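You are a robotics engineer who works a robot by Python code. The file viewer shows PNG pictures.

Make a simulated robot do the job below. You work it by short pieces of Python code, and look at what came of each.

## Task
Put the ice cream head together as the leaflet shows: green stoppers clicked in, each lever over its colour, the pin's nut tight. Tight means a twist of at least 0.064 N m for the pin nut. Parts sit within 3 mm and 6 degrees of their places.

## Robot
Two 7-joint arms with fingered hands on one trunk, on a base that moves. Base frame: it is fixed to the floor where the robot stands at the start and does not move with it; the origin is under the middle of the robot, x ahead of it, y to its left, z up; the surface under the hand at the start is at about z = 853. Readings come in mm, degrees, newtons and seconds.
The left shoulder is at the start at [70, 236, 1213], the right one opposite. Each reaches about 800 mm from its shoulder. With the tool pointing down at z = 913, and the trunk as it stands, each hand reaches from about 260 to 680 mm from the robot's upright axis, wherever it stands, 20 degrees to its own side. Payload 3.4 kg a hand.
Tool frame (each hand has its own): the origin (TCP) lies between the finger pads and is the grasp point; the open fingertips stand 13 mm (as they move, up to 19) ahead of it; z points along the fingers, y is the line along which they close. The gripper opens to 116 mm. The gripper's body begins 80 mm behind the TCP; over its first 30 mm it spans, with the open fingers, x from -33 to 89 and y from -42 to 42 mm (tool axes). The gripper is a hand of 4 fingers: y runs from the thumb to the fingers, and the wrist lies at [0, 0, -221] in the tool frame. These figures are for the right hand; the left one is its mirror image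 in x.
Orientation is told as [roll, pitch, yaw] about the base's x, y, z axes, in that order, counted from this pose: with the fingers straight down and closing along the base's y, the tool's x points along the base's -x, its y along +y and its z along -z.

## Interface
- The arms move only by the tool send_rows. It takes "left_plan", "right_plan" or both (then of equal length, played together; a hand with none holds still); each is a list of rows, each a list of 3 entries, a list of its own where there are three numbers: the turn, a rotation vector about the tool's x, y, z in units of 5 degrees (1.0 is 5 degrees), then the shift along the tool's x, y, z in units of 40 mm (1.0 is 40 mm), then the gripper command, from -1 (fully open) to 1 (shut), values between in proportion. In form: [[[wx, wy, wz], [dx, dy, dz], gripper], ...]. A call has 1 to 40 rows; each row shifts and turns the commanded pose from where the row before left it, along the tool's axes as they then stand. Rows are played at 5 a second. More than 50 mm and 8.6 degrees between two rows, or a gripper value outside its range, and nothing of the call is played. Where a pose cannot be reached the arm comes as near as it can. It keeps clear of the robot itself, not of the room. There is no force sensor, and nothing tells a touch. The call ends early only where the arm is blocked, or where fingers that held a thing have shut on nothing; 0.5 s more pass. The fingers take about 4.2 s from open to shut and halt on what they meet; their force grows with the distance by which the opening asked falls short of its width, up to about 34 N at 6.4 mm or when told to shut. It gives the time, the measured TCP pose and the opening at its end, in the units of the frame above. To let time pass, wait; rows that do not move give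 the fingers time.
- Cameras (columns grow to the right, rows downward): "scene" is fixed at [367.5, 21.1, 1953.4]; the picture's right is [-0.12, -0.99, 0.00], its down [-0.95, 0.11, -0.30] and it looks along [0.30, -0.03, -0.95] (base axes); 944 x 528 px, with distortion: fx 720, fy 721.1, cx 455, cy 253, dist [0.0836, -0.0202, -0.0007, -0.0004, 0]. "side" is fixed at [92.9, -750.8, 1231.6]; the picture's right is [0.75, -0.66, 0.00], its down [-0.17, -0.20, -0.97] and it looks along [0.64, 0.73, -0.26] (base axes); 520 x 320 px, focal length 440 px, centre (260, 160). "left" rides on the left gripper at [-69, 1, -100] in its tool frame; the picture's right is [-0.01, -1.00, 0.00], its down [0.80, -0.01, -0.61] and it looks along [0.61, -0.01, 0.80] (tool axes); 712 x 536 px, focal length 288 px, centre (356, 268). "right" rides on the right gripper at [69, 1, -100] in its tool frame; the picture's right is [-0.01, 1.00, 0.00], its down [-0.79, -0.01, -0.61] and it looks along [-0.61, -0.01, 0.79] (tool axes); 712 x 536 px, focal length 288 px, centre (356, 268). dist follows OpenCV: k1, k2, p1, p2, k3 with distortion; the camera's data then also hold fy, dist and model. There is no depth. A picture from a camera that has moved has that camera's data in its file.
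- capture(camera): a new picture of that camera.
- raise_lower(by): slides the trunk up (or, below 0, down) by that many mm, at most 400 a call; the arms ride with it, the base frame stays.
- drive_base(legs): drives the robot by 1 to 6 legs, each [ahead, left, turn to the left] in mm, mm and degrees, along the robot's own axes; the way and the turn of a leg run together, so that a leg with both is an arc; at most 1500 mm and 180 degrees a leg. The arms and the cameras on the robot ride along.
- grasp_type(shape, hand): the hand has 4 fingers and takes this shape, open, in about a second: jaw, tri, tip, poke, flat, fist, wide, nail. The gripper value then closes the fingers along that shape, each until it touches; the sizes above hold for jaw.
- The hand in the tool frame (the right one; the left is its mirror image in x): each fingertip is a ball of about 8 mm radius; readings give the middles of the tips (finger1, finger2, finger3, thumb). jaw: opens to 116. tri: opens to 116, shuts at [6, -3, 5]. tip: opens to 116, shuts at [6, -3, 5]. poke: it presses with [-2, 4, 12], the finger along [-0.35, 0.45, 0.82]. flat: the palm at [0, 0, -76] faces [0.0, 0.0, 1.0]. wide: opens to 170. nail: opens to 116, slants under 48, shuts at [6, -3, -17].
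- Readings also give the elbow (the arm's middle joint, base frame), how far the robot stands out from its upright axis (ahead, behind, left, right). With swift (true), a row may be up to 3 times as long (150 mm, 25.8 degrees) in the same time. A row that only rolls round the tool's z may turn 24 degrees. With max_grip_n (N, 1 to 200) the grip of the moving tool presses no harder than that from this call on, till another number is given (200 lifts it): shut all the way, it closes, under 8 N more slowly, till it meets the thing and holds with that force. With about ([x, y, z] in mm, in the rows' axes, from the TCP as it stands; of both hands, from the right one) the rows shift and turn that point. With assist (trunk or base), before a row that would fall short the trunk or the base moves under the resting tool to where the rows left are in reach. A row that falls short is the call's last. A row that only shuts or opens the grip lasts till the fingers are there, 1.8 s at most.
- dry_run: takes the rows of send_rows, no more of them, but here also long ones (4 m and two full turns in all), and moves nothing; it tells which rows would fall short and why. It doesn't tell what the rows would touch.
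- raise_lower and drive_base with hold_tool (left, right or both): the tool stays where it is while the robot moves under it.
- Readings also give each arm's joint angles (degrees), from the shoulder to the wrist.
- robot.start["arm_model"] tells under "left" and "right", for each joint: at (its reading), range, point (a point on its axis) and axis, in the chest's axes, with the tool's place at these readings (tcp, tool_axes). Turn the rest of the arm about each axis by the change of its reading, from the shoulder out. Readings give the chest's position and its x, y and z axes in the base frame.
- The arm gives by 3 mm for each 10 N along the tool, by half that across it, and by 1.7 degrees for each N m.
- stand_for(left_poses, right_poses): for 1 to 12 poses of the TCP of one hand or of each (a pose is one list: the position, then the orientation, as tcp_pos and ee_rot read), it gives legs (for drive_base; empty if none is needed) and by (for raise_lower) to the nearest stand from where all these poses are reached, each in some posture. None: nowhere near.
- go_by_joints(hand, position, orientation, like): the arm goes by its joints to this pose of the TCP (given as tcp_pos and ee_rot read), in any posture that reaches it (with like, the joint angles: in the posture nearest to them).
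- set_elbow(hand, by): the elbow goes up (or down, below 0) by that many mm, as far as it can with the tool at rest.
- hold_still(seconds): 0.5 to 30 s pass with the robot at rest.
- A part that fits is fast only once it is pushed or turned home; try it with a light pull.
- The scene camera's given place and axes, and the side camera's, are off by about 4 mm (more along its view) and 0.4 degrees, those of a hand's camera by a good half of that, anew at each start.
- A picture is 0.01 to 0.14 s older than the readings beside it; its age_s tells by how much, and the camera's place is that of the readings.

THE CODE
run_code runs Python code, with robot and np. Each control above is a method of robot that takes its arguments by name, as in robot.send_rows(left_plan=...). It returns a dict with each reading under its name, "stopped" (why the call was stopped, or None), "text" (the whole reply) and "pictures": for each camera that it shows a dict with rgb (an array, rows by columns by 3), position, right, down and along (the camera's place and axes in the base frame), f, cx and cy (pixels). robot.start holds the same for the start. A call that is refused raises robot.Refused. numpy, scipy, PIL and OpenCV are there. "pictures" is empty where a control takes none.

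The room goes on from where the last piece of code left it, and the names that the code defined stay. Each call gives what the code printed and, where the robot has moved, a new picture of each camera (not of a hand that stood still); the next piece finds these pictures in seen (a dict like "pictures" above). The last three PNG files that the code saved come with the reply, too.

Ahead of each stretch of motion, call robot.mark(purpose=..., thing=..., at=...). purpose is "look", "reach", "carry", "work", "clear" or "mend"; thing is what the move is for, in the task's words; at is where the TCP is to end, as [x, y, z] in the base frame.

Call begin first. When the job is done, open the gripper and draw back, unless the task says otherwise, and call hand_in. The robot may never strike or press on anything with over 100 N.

Request:
begin()

```text
The code runs in /workdir/runs/start0.
clock: 0.0
left_tcp_pos: [374.8, 294.4, 1253.4]
left_ee_rot: [-0.1, 0.1, 0.0]
left_finger_gap: 115.9
left_shape: jaw
left_fingertips: [[-19.0, 66.7, 4.4], [18.7, 65.8, 5.1], [19.5, -66.2, 5.4], [-18.3, -65.9, 4.4]]
left_joint angles: [-3.7, 132.0, 31.4, 103.4, -42.6, 99.5, -58.8]
left_elbow: [106.3, 430.0, 1403.6]
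right_tcp_pos: [551.2, -140.9, 1181.0]
right_ee_rot: [0.0, 0.0, -0.2]
right_finger_gap: 115.8
right_shape: jaw
right_fingertips: [[19.3, 65.0, 4.9], [-18.6, 66.1, 3.9], [-19.6, -64.9, 5.1], [18.7, -65.8, 4.9]]
right_joint angles: [101.3, 21.0, -70.8, 62.6, -91.2, 115.2, 133.2]
right_elbow: [326.5, -309.2, 1273.0]
trunk travel left (down, up): [-720.0, 220.0]
robot x, y, heading: [0.9, 0.4, -0.0]
stands out: [602.0, 263.0, 508.0, 383.0]
chest position: [4.0, 1.1, 1212.7]
chest axes: [[1.0, 0.0, -0.0026], [0.0, 1.0, -0.0006], [0.0026, 0.0006, 1.0]]
at 0 s; pictures: scene, right, left, side
```

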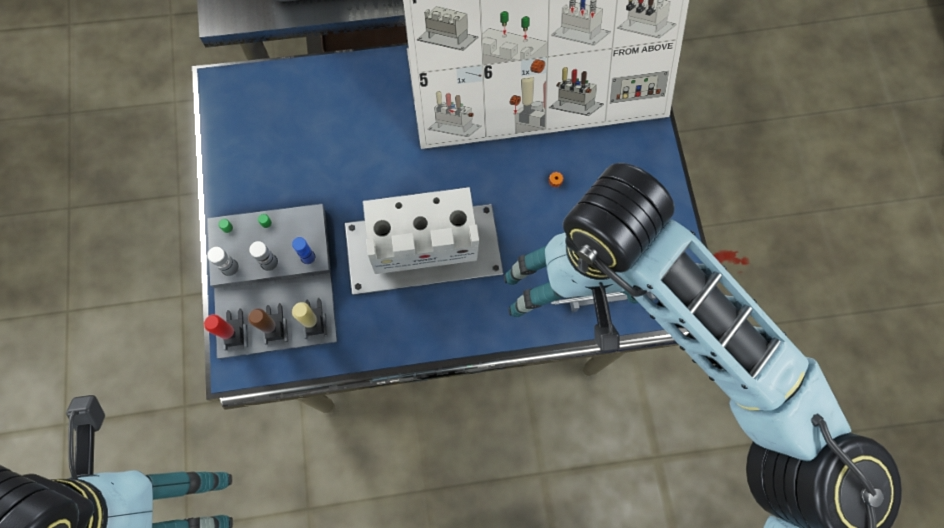

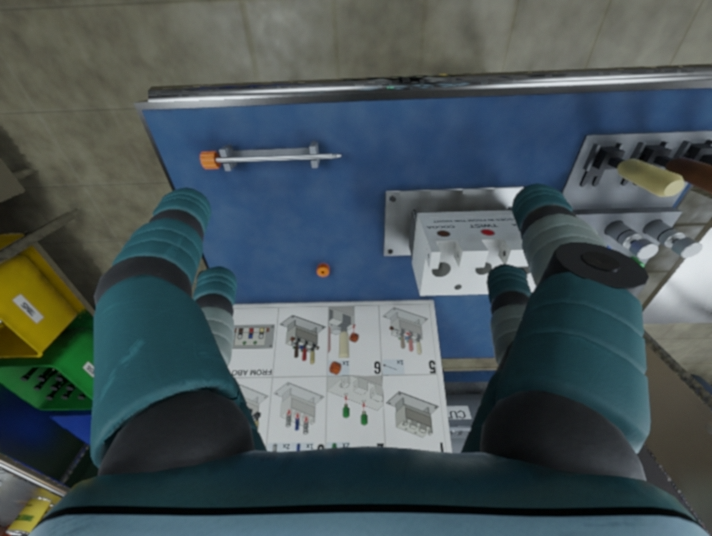

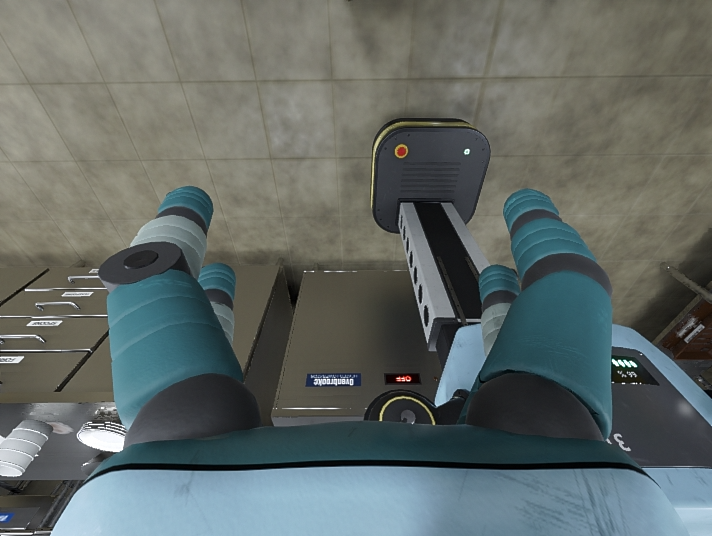

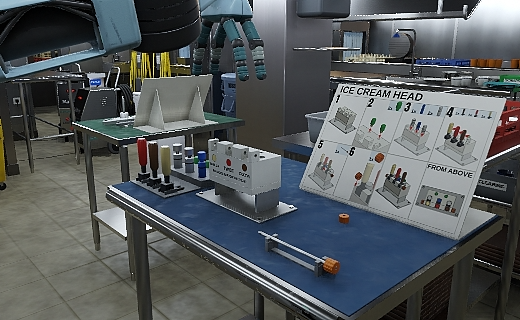

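```python
from PIL import Image
import cv2, json
P = robot.start["pictures"]
for k,v in P.items():
    print(k, {a:(np.round(b,4).tolist() if a!='rgb' and not isinstance(b,str) else (b if isinstance(b,str) else b.shape)) for a,b in v.items()})
def crop(img, box, s, name, rot=False):
    im = Image.fromarray(np.asarray(img).astype(np.uint8)).crop(box)
    im = im.resize((int(im.width*s), int(im.height*s)), Image.BICUBIC)
    if rot: im = im.rotate(180)
    im.save(name)
crop(P['scene']['rgb'], (400,0,700,160), 5, 'a.png')
crop(P['side']['rgb'], (290,75,520,245), 6, 'b.png')
crop(P['scene']['rgb'], (190,170,520,370), 4.5, 'c.png')
print(robot.start.keys())
print(robot.start['arm_model'])
print([m for m in dir(robot) if not m.startswith('_')])
```

```text
scene {'position': [367.5, 21.1, 1953.4], 'right': [-0.1155, -0.9933, 0.0], 'down': [-0.9483, 0.1102, -0.2976], 'along': [0.2956, -0.0344, -0.9547], 'f': 720.0, 'cx': 455.0, 'cy': 253.0, 'fy': 721.1, 'dist': [0.0836, -0.0202, -0.0007, -0.0004, 0.0], 'model': 'radial', 'age_s': 0.031, 'rgb': (528, 944, 3)}
right {'position': [482.4, -140.3, 1279.5], 'right': [0.0113, 0.9999, 0.0009], 'down': [0.7938, -0.0095, 0.6081], 'along': [0.6081, -0.0062, -0.7938], 'f': 288.3, 'cx': 356.0, 'cy': 268.0, 'age_s': 0.025, 'rgb': (536, 712, 3)}
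left {'position': [443.7, 293.6, 1353.7], 'right': [0.0087, -1.0, 0.0007], 'down': [-0.7936, -0.0065, 0.6084], 'along': [-0.6084, -0.0059, -0.7936], 'f': 288.3, 'cx': 356.0, 'cy': 268.0, 'age_s': 0.015, 'rgb': (536, 712, 3)}
side {'position': [92.9, -750.8, 1231.6], 'right': [0.7523, -0.6588, 0.0], 'down': [-0.1726, -0.1972, -0.9651], 'along': [0.6357, 0.7261, -0.2621], 'f': 439.6, 'cx': 260.0, 'cy': 160.0, 'age_s': 0.017, 'rgb': (320, 520, 3)}
dict_keys(['stopped', 'text', 'clock', 'left_tcp_pos', 'left_ee_rot', 'left_finger_gap', 'left_shape', 'left_fingertips', 'left_joint angles', 'left_elbow', 'right_tcp_pos', 'right_ee_rot', 'right_finger_gap', 'right_shape', 'right_fingertips', 'right_joint angles', 'right_elbow', 'trunk travel left (down, up)', 'robot x, y, heading', 'stands out', 'chest position', 'chest axes', 'pictures', 'arm_model'])
{'left': {'at': [-3.72, 132.01, 31.39, 103.41, -42.61, 99.53, -58.76], 'range': [[-66.0, 170.0], [-23.0, 147.0], [-147.0, 147.0], [2.0, 144.0], [-164.0, 164.0], [-115.0, 115.0], [-172.0, 172.0]], 'point': [[66.8, 168.4, 0.4], [66.8, 235.3, 0.4], [70.2, 296.3, 55.3], [103.3, 428.5, 192.8], [192.1, 397.2, 230.0], [366.0, 291.6, 264.8], [366.3, 291.7, 209.8]], 'axis': [[0.0, -1.0, -0.0006], [0.9981, 0.0, -0.0622], [-0.0417, -0.7427, -0.6684], [0.4803, 0.5717, -0.6652], [-0.8426, 0.5115, -0.1688], [0.5185, 0.8551, 0.0028], [-0.0043, -0.0007, 1.0]], 'slides': [False, False, False, False, False, False, False], 'tcp': [367.0, 291.8, 43.4], 'tool_axes': [[-1.0, -0.0001, -0.0043], [-0.0001, 1.0, 0.0007], [0.0043, 0.0007, -1.0]]}, 'right': {'at': [101.29, 21.02, -70.85, 62.61, -91.16, 115.25, 133.16], 'range': [[-66.0, 170.0], [-23.0, 147.0], [-147.0, 147.0], [2.0, 144.0], [-164.0, 164.0], [-115.0, 115.0], [-172.0, 172.0]], 'point': [[66.8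, -169.9, 0.2], [66.8, -236.8, 0.1], [141.9, -266.3, 15.3], [324.7, -309.7, 61.9], [408.4, -270.5, 103.3], [544.2, -143.0, 192.2], [544.5, -143.0, 137.2]], 'axis': [[0.0, -1.0, -0.0006], [0.1983, 0.0006, -0.9801], [0.9149, -0.3588, 0.1849], [-0.3027, -0.3068, 0.9023], [0.658, 0.6176, 0.4307], [-0.6832, 0.7302, -0.0034], [0.0057, 0.0007, -1.0]], 'slides': [False, False, False, False, False, False, False], 'tcp': [545.4, -142.9, -29.3], 'tool_axes': [[-1.0, 0.0012, -0.0057], [0.0012, 1.0, 0.0007], [0.0057, 0.0007, -1.0]]}}
['Refused', 'start']
at 0 s; pictures: a.png, b.png, c.png
```

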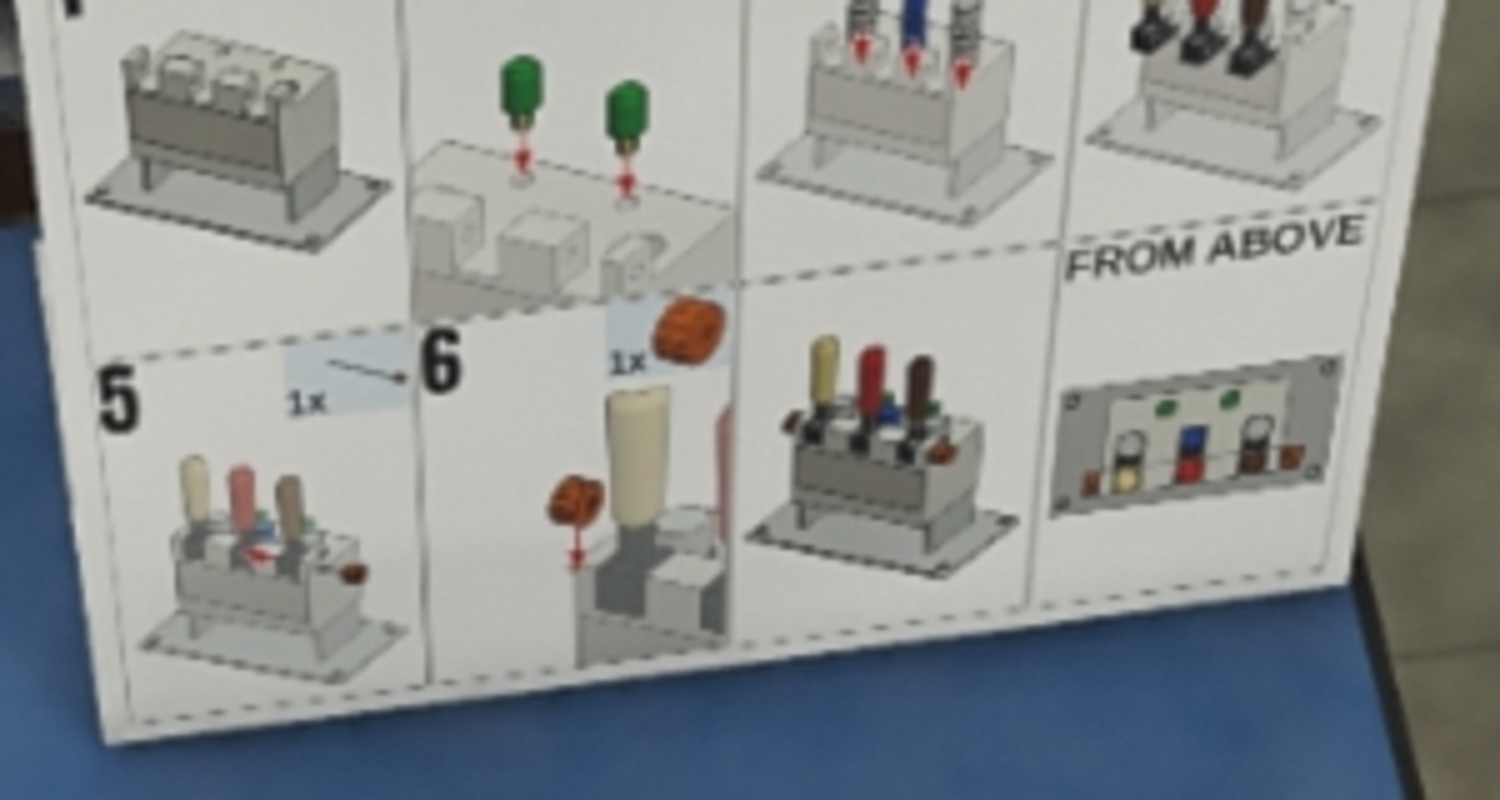

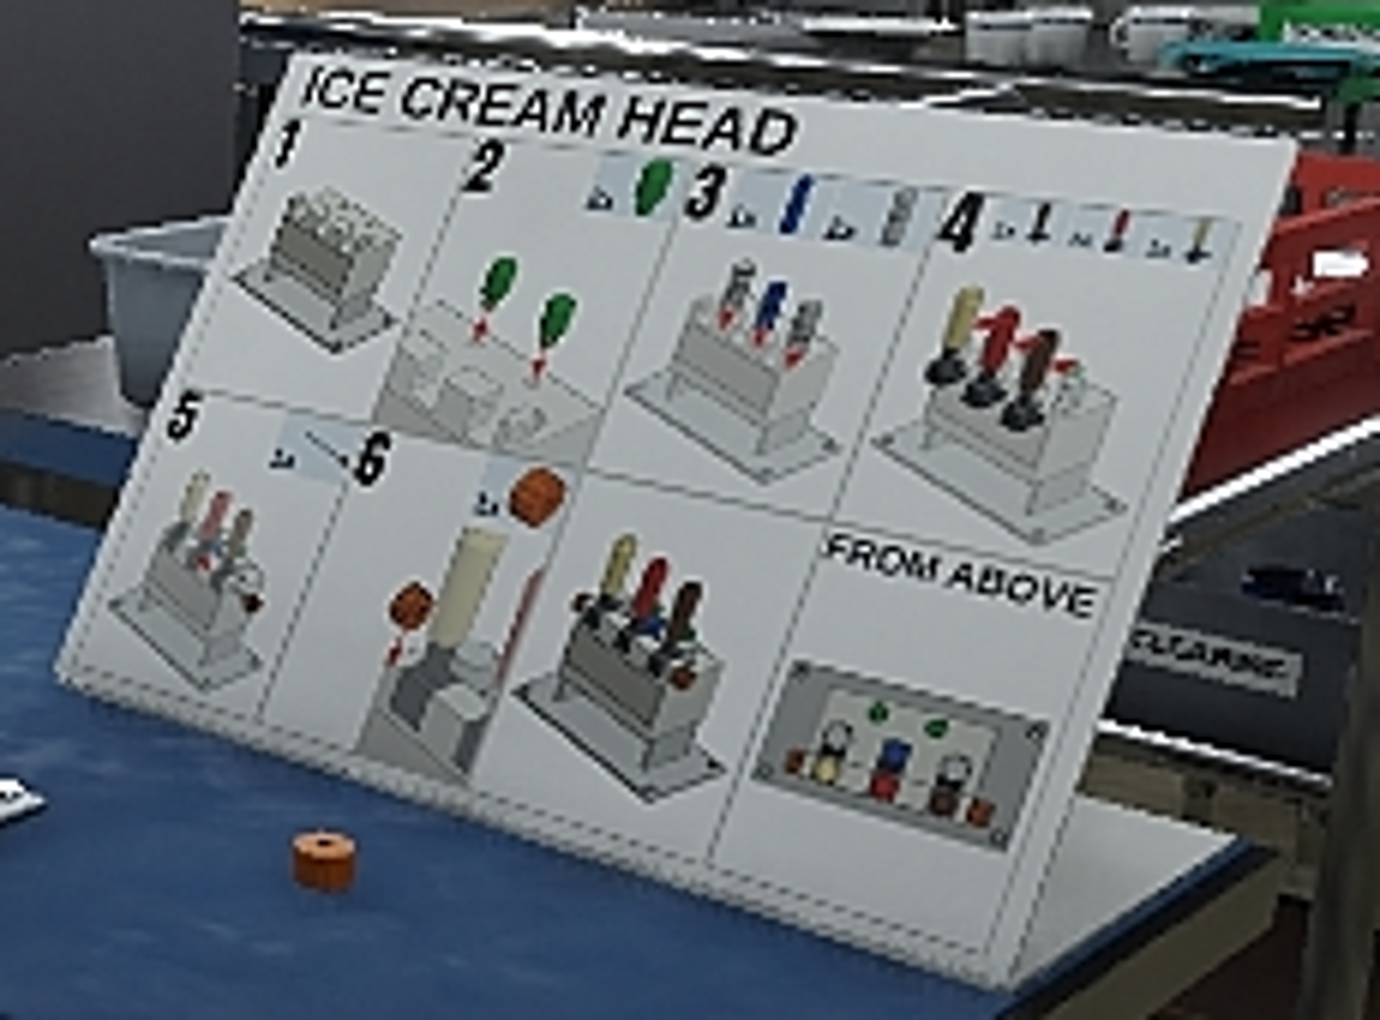

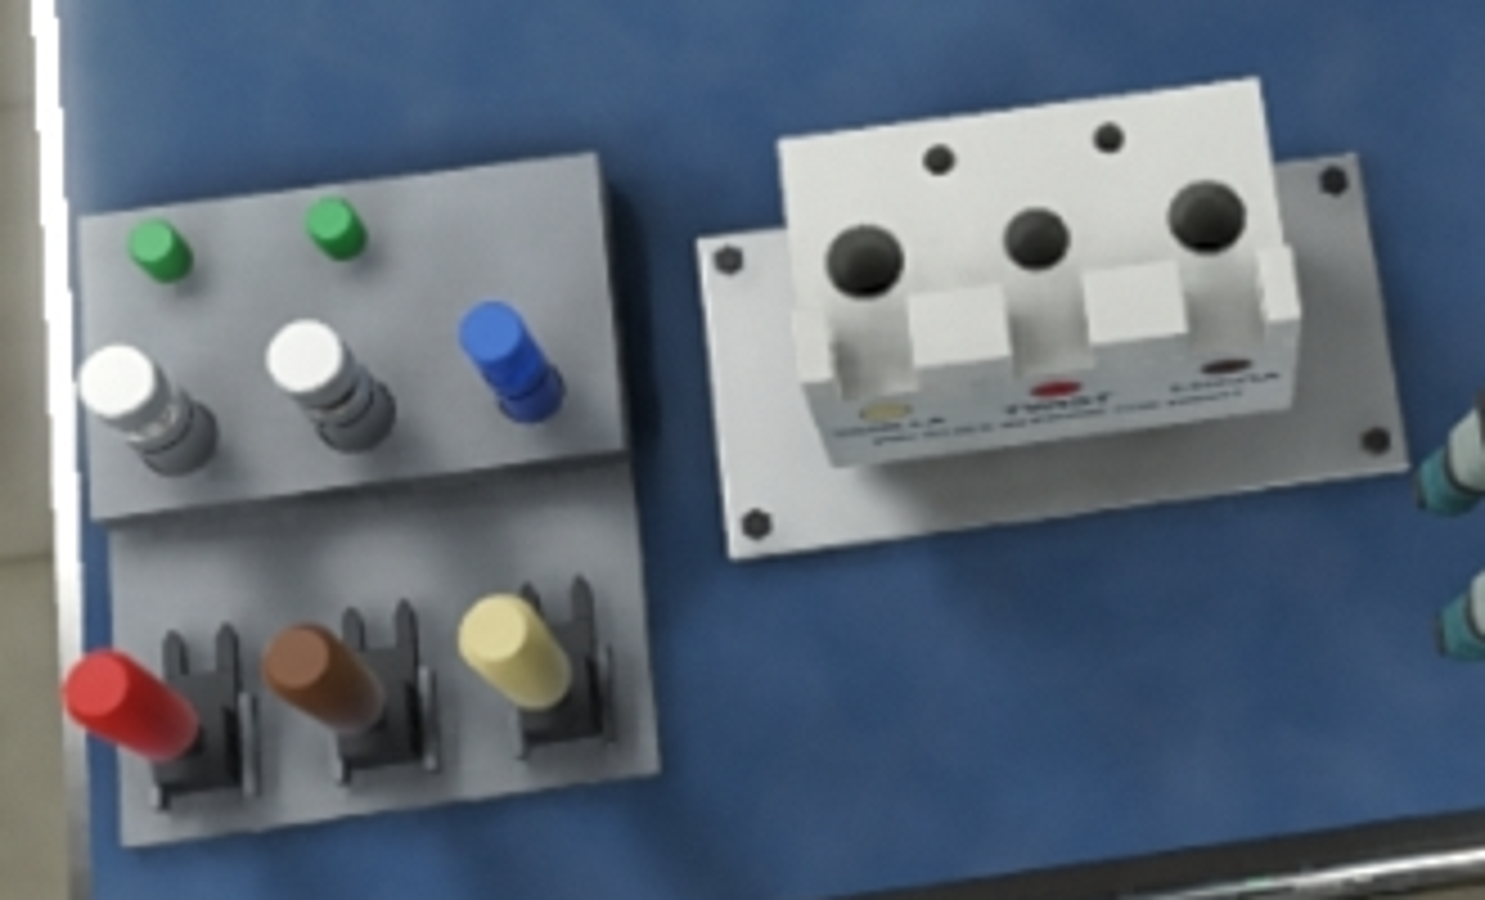

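```python
def cap(cam, n=6):
    ims=[]
    for i in range(n):
        r=robot.capture(camera=cam)
        p=r['pictures'][cam]
        ims.append(np.asarray(p['rgb']).astype(float))
    q=dict(p); q['rgb']=np.mean(ims,0)
    q['std']=np.std(ims,0).mean()
    return q
S0=cap('scene'); D0=cap('side'); R0=cap('right')
print(S0['std'],D0['std'],R0['std'])
print(robot.capture(camera='side')['text'])
crop(D0['rgb'], (120,120,300,240), 8, 'a.png')
crop(R0['rgb'], (370,110,712,310), 4.5, 'b.png', True)
crop(R0['rgb'], (220,290,460,460), 6, 'c.png', True)
```

```text
0.7061625292133501 0.6547087804829097 3.7477073419899947
taken
at 0 s; pictures: a.png, b.png, c.png
```

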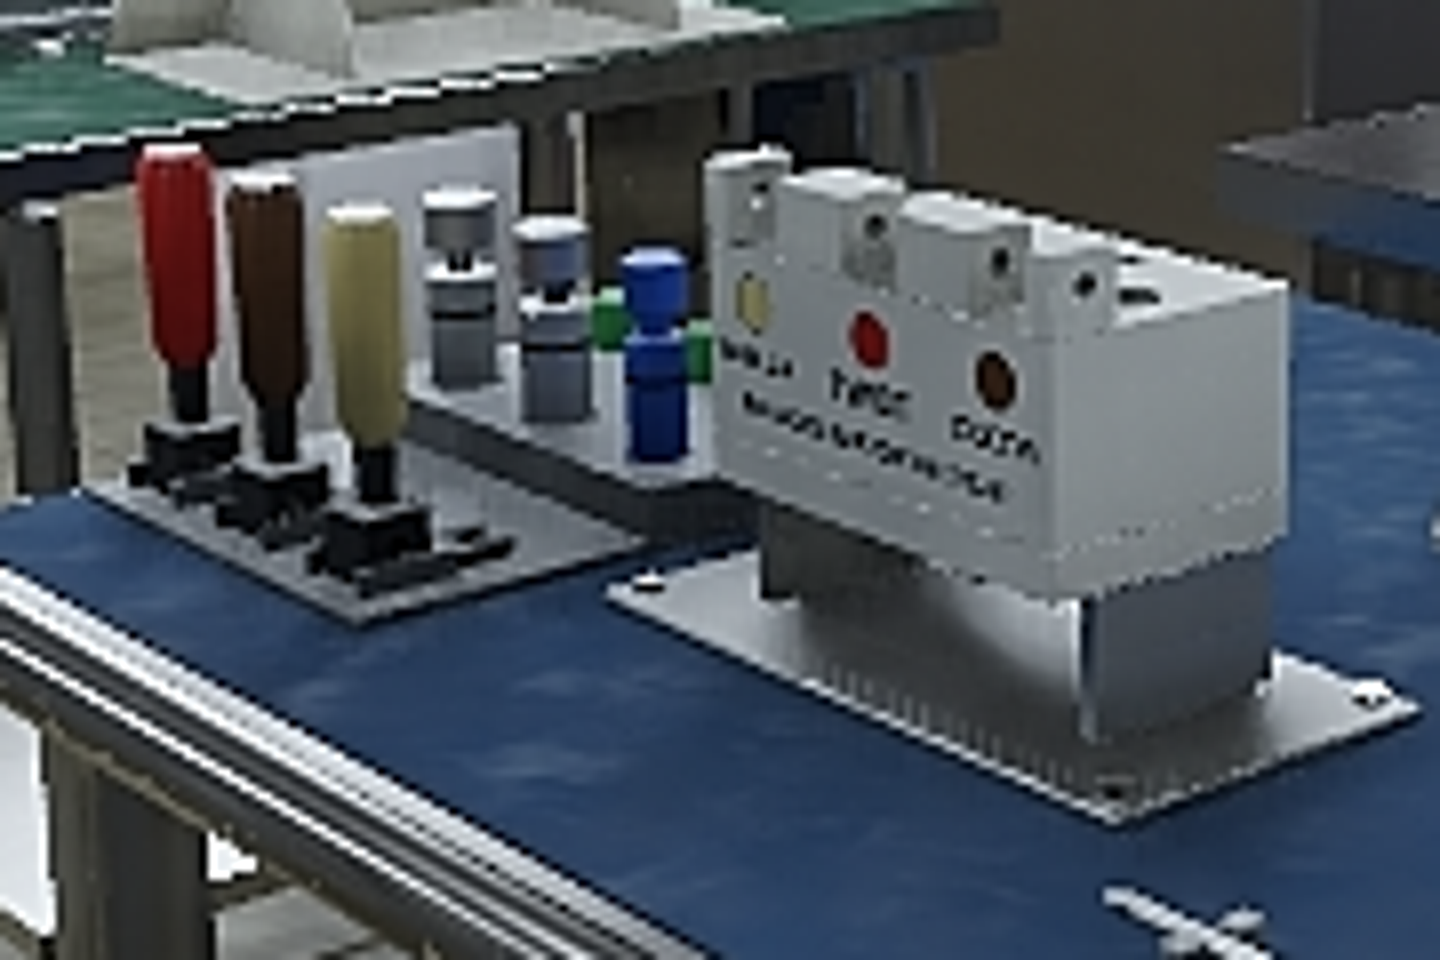

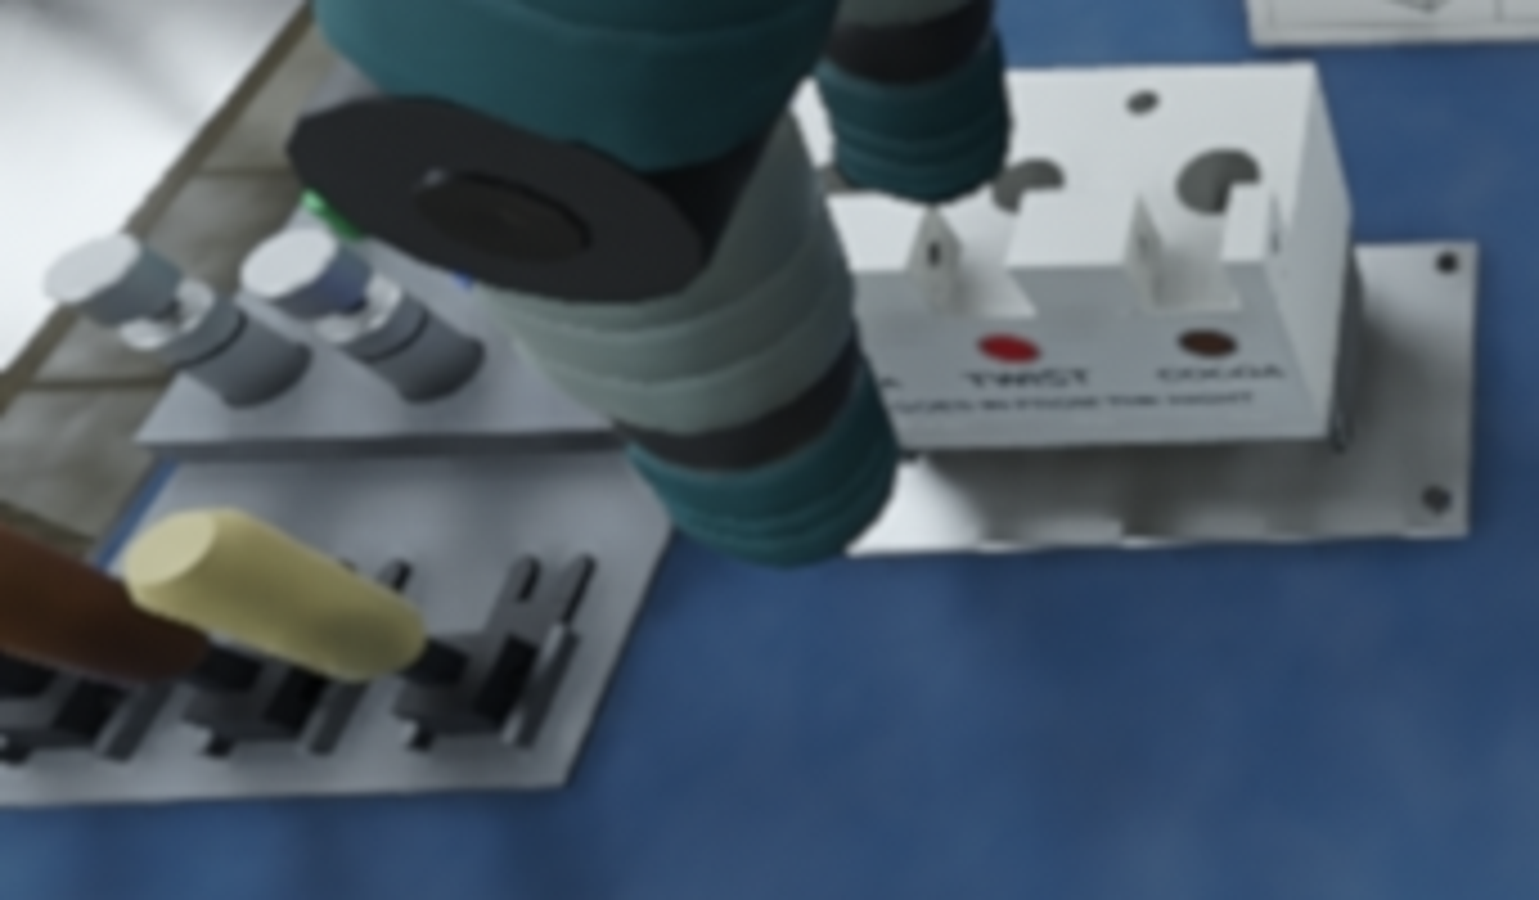

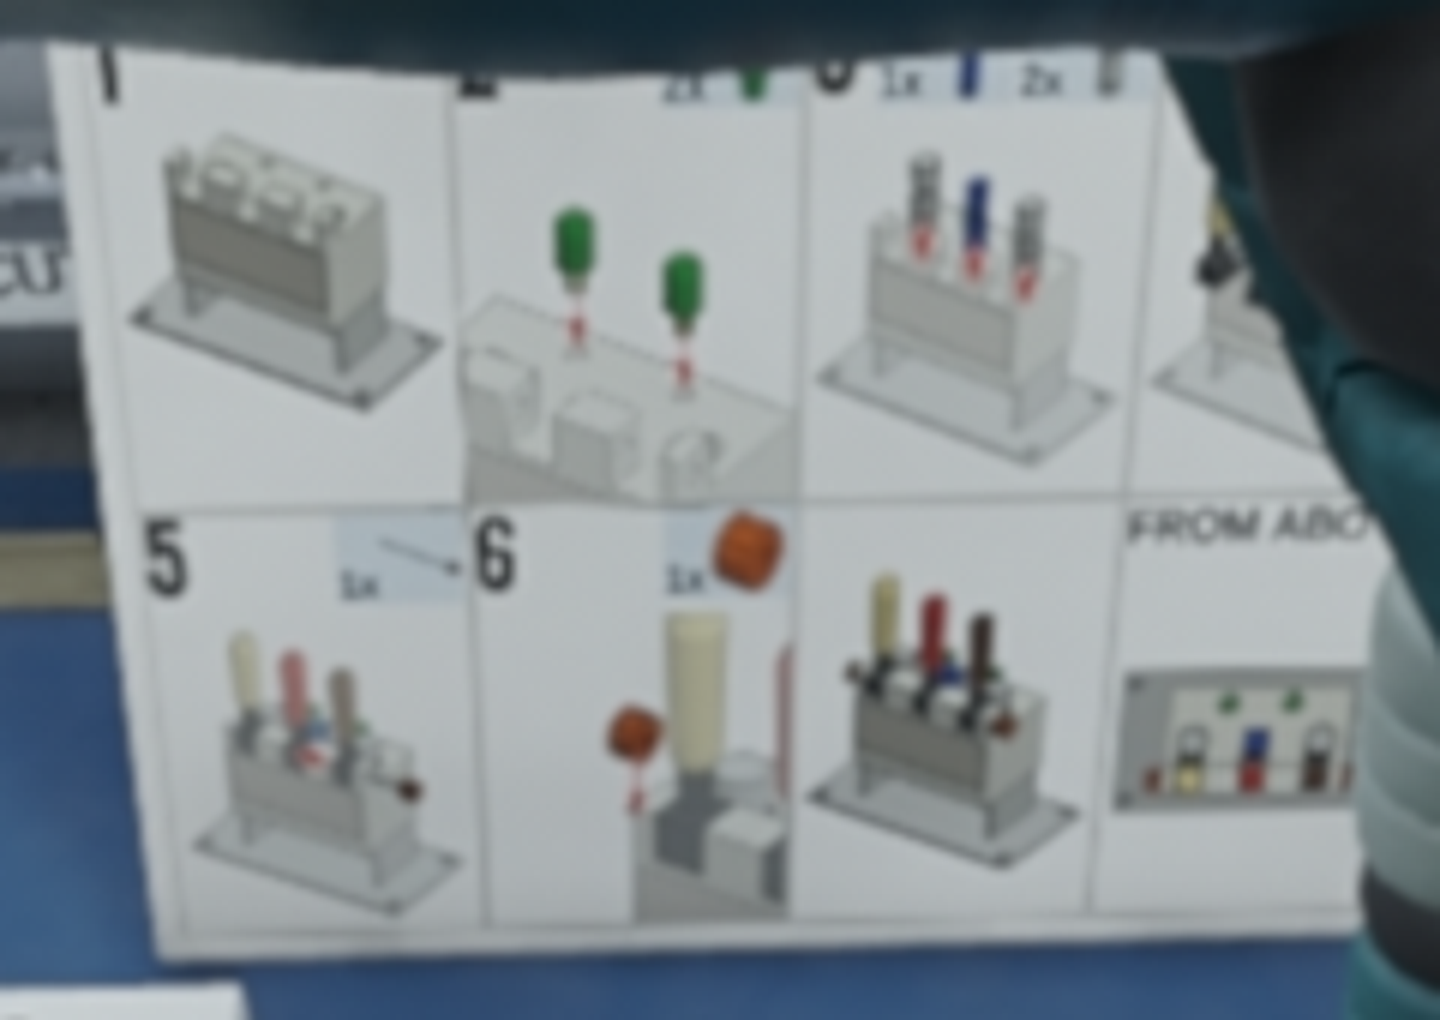

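```python
from scipy.spatial.transform import Rotation as Rot
from scipy.optimize import least_squares
np.set_printoptions(precision=2, suppress=True, linewidth=150)
def camR(c):
    M=np.array([c['right'],c['down'],c['along']],float)
    u,s,vt=np.linalg.svd(M); return u@vt
def proj(c,X):
    X=np.atleast_2d(np.asarray(X,float)); q=(X-np.array(c['position']))@camR(c).T
    x=q[:,0]/q[:,2]; y=q[:,1]/q[:,2]
    if 'dist' in c:
        k1,k2,p1,p2,k3=c['dist']; r2=x*x+y*y; g=1+k1*r2+k2*r2**2+k3*r2**3
        x,y=x*g+2*p1*x*y+p2*(r2+2*x*x), y*g+p1*(r2+2*y*y)+2*p2*x*y
    return np.stack([c['cx']+c['f']*x, c['cy']+c.get('fy',c['f'])*y],1).squeeze()
def ray(c,uv):
    x=(uv[0]-c['cx'])/c['f']; y=(uv[1]-c['cy'])/c.get('fy',c['f'])
    if 'dist' in c:
        k1,k2,p1,p2,k3=c['dist']; x0,y0=x,y
        for i in range(20):
            r2=x*x+y*y; g=1+k1*r2+k2*r2**2+k3*r2**3
            x,y=(x0-2*p1*x*y-p2*(r2+2*x*x))/g,(y0-p1*(r2+2*y*y)-2*p2*x*y)/g
    d=camR(c).T@np.array([x,y,1.]); return np.array(c['position'],float), d/np.linalg.norm(d)
def onz(c,uv,z):
    o,d=ray(c,uv); return o+d*(z-o[2])/d[2]
def tri(*obs):
    A=np.zeros((3,3));b=np.zeros(3);L=[]
    for c,uv in obs:
        o,d=ray(c,uv); M=np.eye(3)-np.outer(d,d); A+=M;b+=M@o;L.append((M,o))
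    X=np.linalg.solve(A,b); return X, np.array([np.linalg.norm(M@(X-o)) for M,o in L])
# continuous pixel coords (pixel edge convention)
sc=lambda x,y:(190+x/4.5,170+y/4.5)
sd=lambda x,y:(120+x/8,120+y/8)
rr=lambda x,y:(712-x/4.5,310-y/4.5)
pts={'plate FR':[(S0,sc(1408,467)),(D0,sd(1115,822)),(R0,rr(1468,535))],
'plate BR':[(S0,sc(1357,153)),(D0,sd(1420,708)),(R0,rr(1476,242))],
'plate FL':[(S0,sc(731,558)),(D0,sd(608,590))],
'top BR':[(S0,sc(1258,77)),(D0,sd(1287,285)),(R0,rr(1313,63))],
'yellow top':[(S0,sc(495,632)),(D0,sd(360,212)),(R0,rr(172,555))],
'brown top':[(S0,sc(298,660)),(D0,sd(262,180))],
'red top':[(S0,sc(98,685)),(D0,sd(172,150))],
'w1 top':[(S0,sc(117,381)),(D0,sd(459,195)),(R0,rr(92,268))],
'w2 top':[(S0,sc(304,356)),(D0,sd(550,226)),(R0,rr(290,262))],
'blue top':[(S0,sc(491,333)),(D0,sd(652,258))],
'red dot':[(S0,sc(1055,388)),(D0,sd(868,339)),(R0,rr(1008,348))],
'brown dot':[(S0,sc(1226,367)),(D0,sd(995,381)),(R0,rr(1208,343))],
'tray FR':[(S0,sc(660,772)),(D0,sd(355,618)),(R0,rr(565,783))],
'nut':[(S0,(556.5,177.5)),(D0,(344,215.7)),(R0,(322.5,272))],
}
for k,v in pts.items(): print(k,*tri(*v))
crop(D0['rgb'], (245,200,365,290), 10, 'a.png')
crop(R0['rgb'], (180,120,360,290), 6, 'b.png', True)
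```

```text
plate FR [663.58 -93.35 854.28] [3.7  3.09 4.7 ]
plate BR [784.07 -90.49 854.87] [3.11 2.52 3.07]
plate FL [661.06 147.49 857.38] [2.53 2.53]
top BR [768.52 -49.27 976.02] [2.47 2.33 2.18]
yellow top [611.79 206.38 976.54] [1.7  4.37 4.45]
brown top [612.47 266.64 977.22] [2.24 2.24]
red top [611.45 326.47 977.46] [1.83 1.83]
w1 top [718.19 328.84 944.07] [1.5  4.69 3.66]
w2 top [719.89 269.71 943.16] [1.24 3.83 3.15]
blue top [722.73 209.37 943.52] [2.62 2.62]
red dot [675.23  27.7  960.75] [1.98 3.23 3.  ]
brown dot [676.39 -28.21 960.08] [2.61 3.36 3.02]
tray FR [586.31 175.8  857.34] [2.16 3.47 3.99]
nut [ 813.17 -202.05  863.56] [4.23 2.53 4.41]
at 0 s; pictures: a.png, b.png
```

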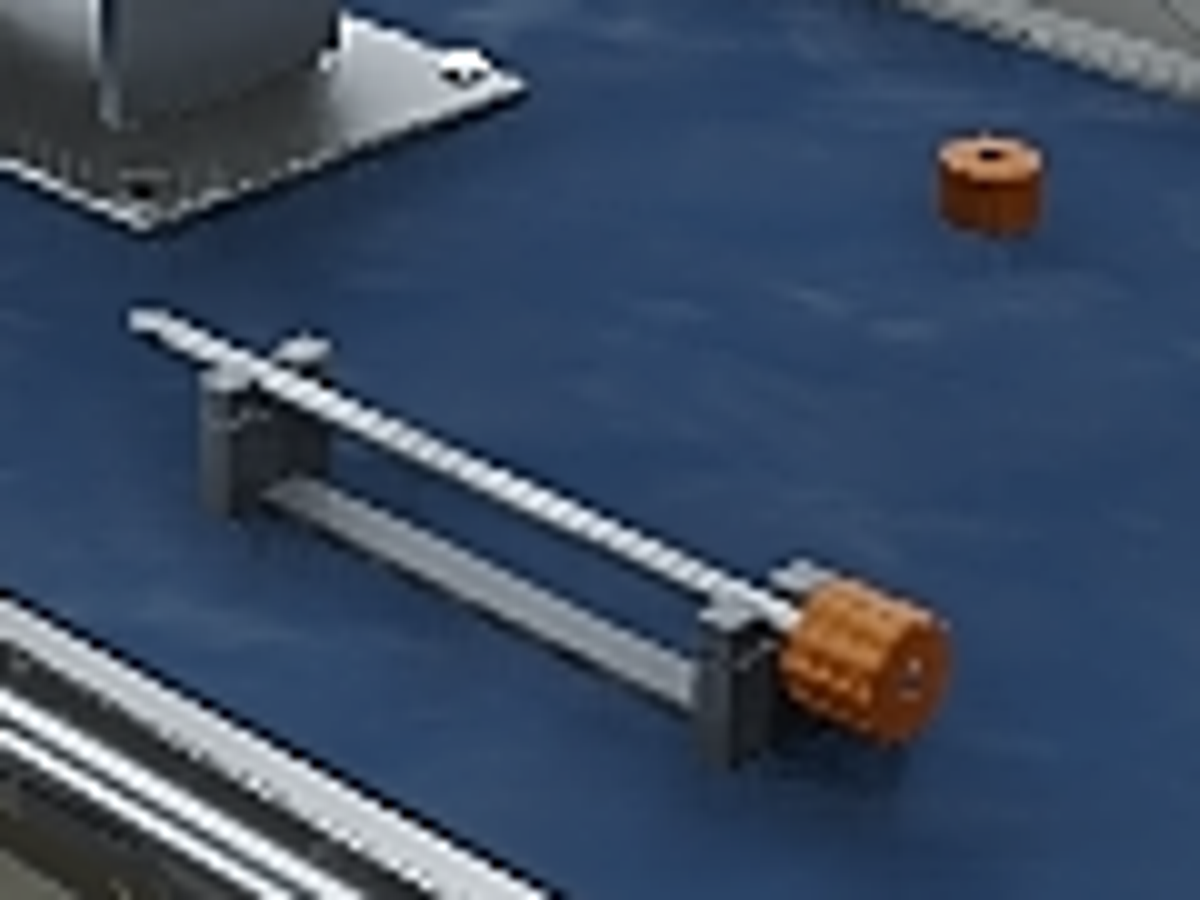

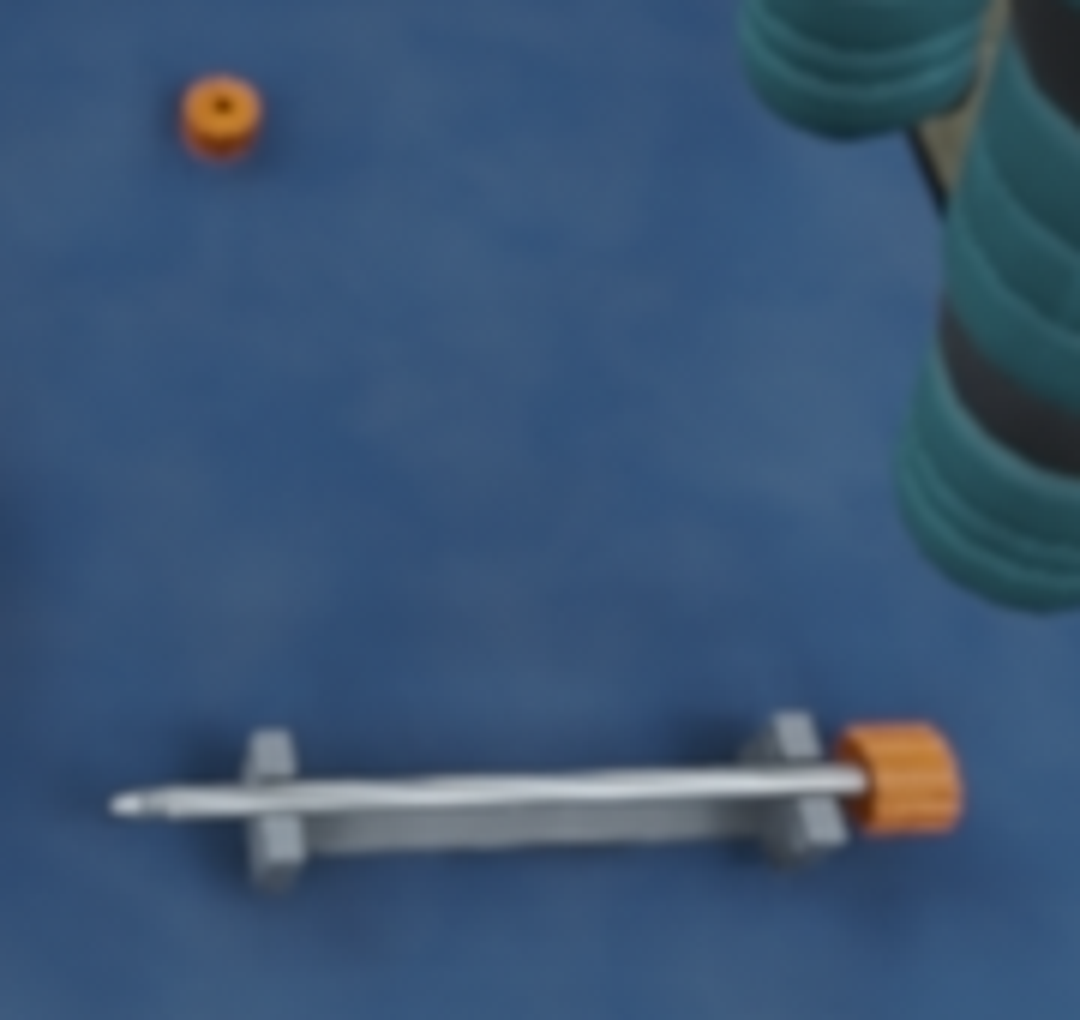

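```python
L0=cap('left',2)
for z in (0,150,250): print(z,[onz(L0,uv,z) for uv in [(430,118),(372,170),(490,170),(430,128)]])
print('table edge',onz(S0,(222,408),850),onz(S0,(670,344),850), 'leaflet',onz(S0,(421,149),853),onz(S0,(671,116),853))
print('legs',onz(S0,(329,408),0),onz(S0,(590,372),0))
print('leaflet top R',tri((D0,(290+1297/6,75+142/6)),(D0,(290+1297/6,75+142/6+1e-3)))[1])
o,d=ray(D0,(290+1297/6,75+142/6)); print(o+d*(-400-o[1])/d[1])
o,d=ray(D0,(290+290/6,75+55/6)); print(o+d*(15-o[1])/d[1])
for n,uv,z in [('g1',sc(155,245),900),('g2',sc(331,223),900),('h1',sc(938,159),976),('h2',sc(1108,137),976),('p1',sc(865,261),976),('p2',sc(1036,239),976),('p3',sc(1207,217),976)]:
    print(n,onz(S0,uv,z))
print(tri((S0,sc(155,245)),(D0,sd(612,293))))
R_0=np.diag([-1.,1,-1])
def eul2R(e): return Rot.from_euler('xyz',e,degrees=True).as_matrix()@R_0
def R2eul(R): return Rot.from_matrix(R@R_0.T).as_euler('xyz',degrees=True)
AM=robot.start['arm_model']
def fk(h,q,chest=None,full=False):
    m=AM[h]; R=np.eye(3); t=np.zeros(3); ps=[]
    for i in range(7):
        a=np.array(m['axis'][i]);a=a/np.linalg.norm(a); p=np.array(m['point'][i]); Ri=Rot.from_rotvec(a*np.radians(q[i]-m['at'][i])).as_matrix()
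        ps.append(R@p+t)
        t=t+R@(p-Ri@p); R=R@Ri
    p=R@np.array(m['tcp'])+t; T=R@np.array(m['tool_axes']).T
    if chest is not None:
        c,C=chest; p=c+C@p; T=C@T; ps=[c+C@x for x in ps]
    return (p,T,ps) if full else (p,T)
def chest_of(r): return np.array(r['chest position']), np.array(r['chest axes']).T
st=robot.start
for h in ('left','right'):
    p,T=fk(h,st[h+'_joint angles'],chest_of(st)); print(p,R2eul(T),st[h+'_tcp_pos'])
    c=st['pictures'][h]; R=eul2R(st[h+'_ee_rot']); print(R.T@(np.array(c['position'])-st[h+'_tcp_pos']), np.round(camR(c)@R,4).tolist())
for yaw in (0,90,-90,180):
    lp=[[770,320,895,0,0,yaw],[753,-1,990,0,0,yaw],[722,-29,1070,0,0,yaw],[612,326,960,0,0,yaw],[688,-29,1130,0,0,yaw],[612,206,960,0,0,yaw]]
    print(yaw,robot.stand_for(left_poses=lp)['text'])
print(robot.stand_for(left_poses=[[813,-202,865,0,0,0]])['text'])
```

```text
0 [array([208.02, -22.47,   0.  ]), array([-13.87, 213.54,   0.  ]), array([  -9.17, -340.47,    0.  ]), array([169.23, -28.87,   0.  ])]
150 [array([234.13,  12.55, 150.  ]), array([ 36.84, 222.41, 150.  ]), array([  41.01, -270.21,  150.  ]), array([199.64,   6.86, 150.  ])]
250 [array([251.54,  35.9 , 250.  ]), array([ 70.64, 228.33, 250.  ]), array([  74.47, -223.37,  250.  ]), array([219.92,  30.68, 250.  ])]
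table edge [509.48 353.51 850.  ] [ 526.12 -329.15  850.  ] leaflet [895.46  16.93 853.  ] [ 905.73 -407.67  853.  ]
legs [584.32 331.72   0.  ] [ 597.67 -371.44    0.  ]
leaflet top R [0. 0.]
[1078.82 -400.   1115.4 ]
[1045.65   15.   1117.69]
g1 [780.16 330.07 900.  ]
g2 [781.45 270.74 900.  ]
h1 [751.42  59.02 976.  ]
h2 [752.67   3.79 976.  ]
p1 [719.49  85.36 976.  ]
p2 [720.62  30.44 976.  ]
p3 [721.74 -24.79 976.  ]
(array([783.8, 329.8, 897. ]), array([2.66, 2.66]))
[ 371.21  292.83 1255.14] [-0.03 -0.15 -0.04] [374.8, 294.4, 1253.4]
[ -68.72   -0.98 -100.42] [[-0.0087, -1.0, 0.001], [0.7947, -0.0075, -0.607], [0.607, -0.0045, 0.7947]]
[ 549.55 -141.56 1182.37] [ 0.06 -0.26 -0.11] [551.2, -140.9, 1181.0]
[ 68.8    0.36 -98.5 ] [[-0.0078, 1.0, -0.0009], [-0.7938, -0.0067, -0.6081], [-0.6081, -0.0041, 0.7938]]
0 legs: [[300.0, 0.0, 0.0]]
by: 0.0
90 legs: [[300.0, 0.0, 0.0]]
by: 0.0
-90 legs: [[300.0, 0.0, 0.0]]
by: 0.0
180 legs: [[300.0, 0.0, 0.0]]
by: 0.0
legs: [[300.0, -225.0, 0.0], [0.0, 0.0, -15.0]]
by: 0.0
at 0 s; pictures: scene, side
```

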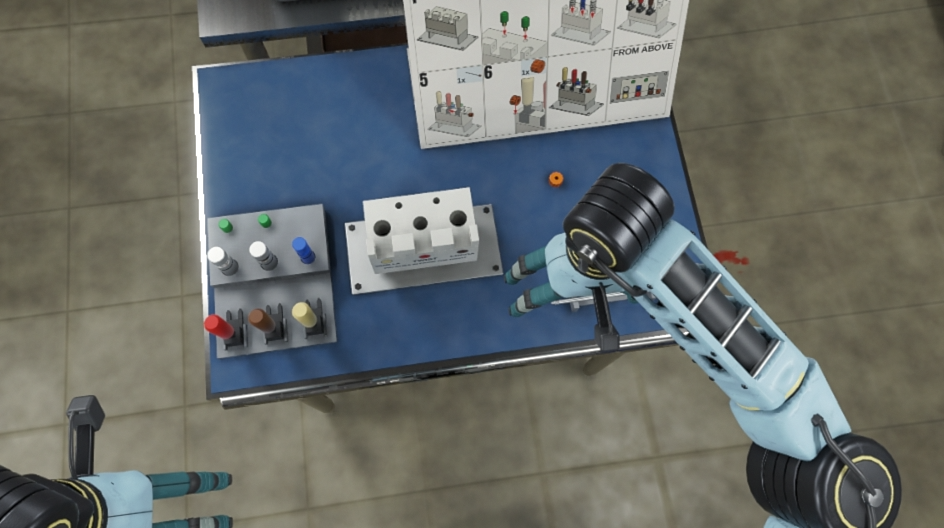

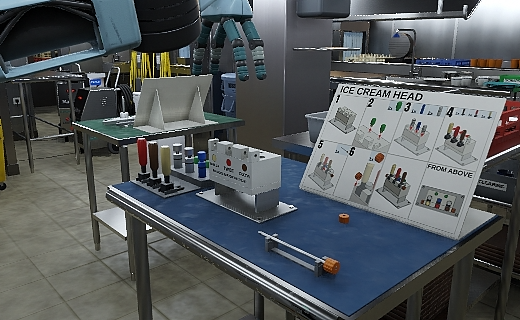

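```python
def ik(h,p,R,chest,q0,w=0.02,qc=None):
    rg=np.array(AM[h]['range']); mid=rg.mean(1); half=(rg[:,1]-rg[:,0])/2
    def f(q):
        a,T=fk(h,q,chest)
        reg=w*10*((q-mid)/half)**3 if qc is None else w*0.1*(q-qc)
        return np.r_[a-p, np.degrees(Rot.from_matrix(T@R.T).as_rotvec())*3, reg]
    s=least_squares(f,np.clip(q0,rg[:,0]+.1,rg[:,1]-.1),bounds=(rg[:,0],rg[:,1]),max_nfev=60)
    return s.x, np.linalg.norm(s.fun[:6]), np.min(half-np.abs(s.x-mid))
def stand(x,y,hd,up): 
    C=Rot.from_euler('z',hd,degrees=True).as_matrix(); return np.array([x,y,1212.7+up])+C@np.array([4.,0,0]),C
import time
t=time.time()
for S in [(290,-60,0,80),(280,-90,-15,60)]:
    print(S); ch=stand(*S); q=np.array([40,50,-30,80,-60,80,0.])
    for p in [[783,330,890],[752,59,990],[752,4,990],[720,209,935],[722,-25,1070],[612,206,965],[612,326,965],[612,206,1100],[640,85,1090],[688,-25,1090],[813,-202,865]]:
        q,e,m=ik('left',np.array(p),eul2R([0,0,0]),ch,q); print(p,q.round(0),round(e,1),round(m),fk('left',q,ch,True)[2][3].round(0))
print(time.time()-t)
```

```text
(290, -60, 0, 80)
[783, 330, 890] [  63.   60.  -85.   78. -100.   70.  -71.] 0.0 45 [ 507.  397. 1222.]
[752, 59, 990] [ 83.  37. -96. 100. -97.  81. -26.] 0.0 34 [ 595.  316. 1262.]
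[752, 4, 990] [ 85.  26. -98.  94. -96.  80. -21.] 0.0 35 [ 617.  272. 1266.]
[720, 209, 935] [  75.   63.  -97.  108. -103.   73.  -42.] 0.0 36 [ 506.  405. 1251.]
[722, -25, 1070] [  98.   24. -100.  101.  -83.   83.  -14.] 0.0 32 [ 620.  260. 1327.]
[612, 206, 965] [  73.   80.  -97.  135. -109.   76.  -32.] 0.0 9 [ 434.  439. 1268.]
[612, 326, 965] [  48.   97.  -72.  127. -101.   68.  -58.] 0.0 17 [ 360.  450. 1306.]
[612, 206, 1100] [ 87.  83. -80. 140. -85.  95. -33.] 0.0 4 [ 423.  443. 1295.]
[640, 85, 1090] [103.  52. -99. 131. -83.  86. -12.] 0.0 13 [ 547.  375. 1330.]
[688, -25, 1090] [ 105.   25. -102.  109.  -78.   80.   -9.] 0.0 35 [ 612.  267. 1356.]
[813, -202, 865] [  64.  -23.  -90.   25. -111.   65.  -38.] 31.6 0 [ 577.   42. 1188.]
(280, -90, -15, 60)
[783, 330, 890] [ 28.  86. -54.  87. -92.  64. -75.] 0.0 51 [ 512.  372. 1245.]
[752, 59, 990] [  61.   66.  -68.  117. -103.   90.  -27.] 0.0 25 [ 591.  318. 1216.]
[752, 4, 990] [ 77.  57. -86. 113. -99.  86. -19.] 0.0 29 [ 628.  282. 1236.]
[720, 209, 935] [  39.   93.  -63.  119. -100.   68.  -47.] 0.0 25 [ 496.  380. 1274.]
[722, -25, 1070] [ 82.  53. -78. 119. -91.  97. -10.] 0.0 18 [ 641.  267. 1255.]
[612, 206, 965] [  53.  114.  -81.  143. -102.   63.  -42.] 0.0 1 [ 413.  388. 1328.]
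[612, 326, 965] [ 42. 127. -81. 129. -86.  50. -72.] 0.0 15 [ 381.  371. 1380.]
[612, 206, 1100] [ 27. 147. -37. 144. -52.  57. -66.] 5.4 0 [ 374.  298. 1479.]
[640, 85, 1090] [ -2. 120.   6. 144. -68.  69. -23.] 0.0 0 [ 502.  337. 1413.]
[688, -25, 1090] [-43. 135.  48. 126. -66.  69. -11.] 0.0 12 [ 607.  251. 1412.]
[813, -202, 865] [-66. 147.  37. 108. -86.  25.  -8.] 148.0 0 [ 664.  190. 1350.]
1.5261776447296143
at 0 s; pictures: none, as the robot has not moved
```

```python
robot.mark(purpose="reach", thing="green stopper", at=[783,270,890])
r=robot.drive_base(legs=[[250,-20,0]]); print(r['stopped'], r['robot x, y, heading'])
r=robot.raise_lower(by=70); print(r['stopped'])
r=robot.grasp_type(shape='tri',hand='left'); print(r['text'])
last=r
```

```text
None [255.2, -20.5, 0.0]
None
clock: 4.8
left_tcp_pos: [623.3, 273.9, 1325.0]
left_ee_rot: [-0.2, 0.1, 0.0]
left_finger_gap: 115.9
left_shape: tri
left_fingertips: [[-19.0, 66.7, 4.4], [18.7, 65.8, 5.1], [19.5, -66.2, 5.4], [-18.3, -65.9, 4.4]]
left_joint angles: [-3.7, 131.9, 31.3, 103.5, -42.6, 99.5, -58.7]
left_elbow: [356.2, 413.6, 1473.4]
right_tcp_pos: [801.5, -161.6, 1250.8]
right_ee_rot: [-0.1, 0.0, -0.2]
right_finger_gap: 115.8
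right_shape: jaw
right_fingertips: [[19.3, 65.0, 4.9], [-18.6, 66.1, 3.9], [-19.6, -64.9, 5.1], [18.7, -65.8, 4.9]]
right_joint angles: [101.2, 20.9, -70.8, 62.4, -91.3, 115.3, 133.1]
right_elbow: [577.2, -329.9, 1344.7]
trunk travel left (down, up): [-790.0, 150.0]
robot x, y, heading: [255.2, -20.5, 0.0]
stands out: [603.0, 263.0, 508.0, 382.0]
chest position: [252.8, -19.5, 1283.3]
chest axes: [[1.0, 0.0001, -0.0027], [-0.0001, 1.0, -0.0006], [0.0027, 0.0006, 1.0]]
at 5 s; pictures: scene, right, left, side
```

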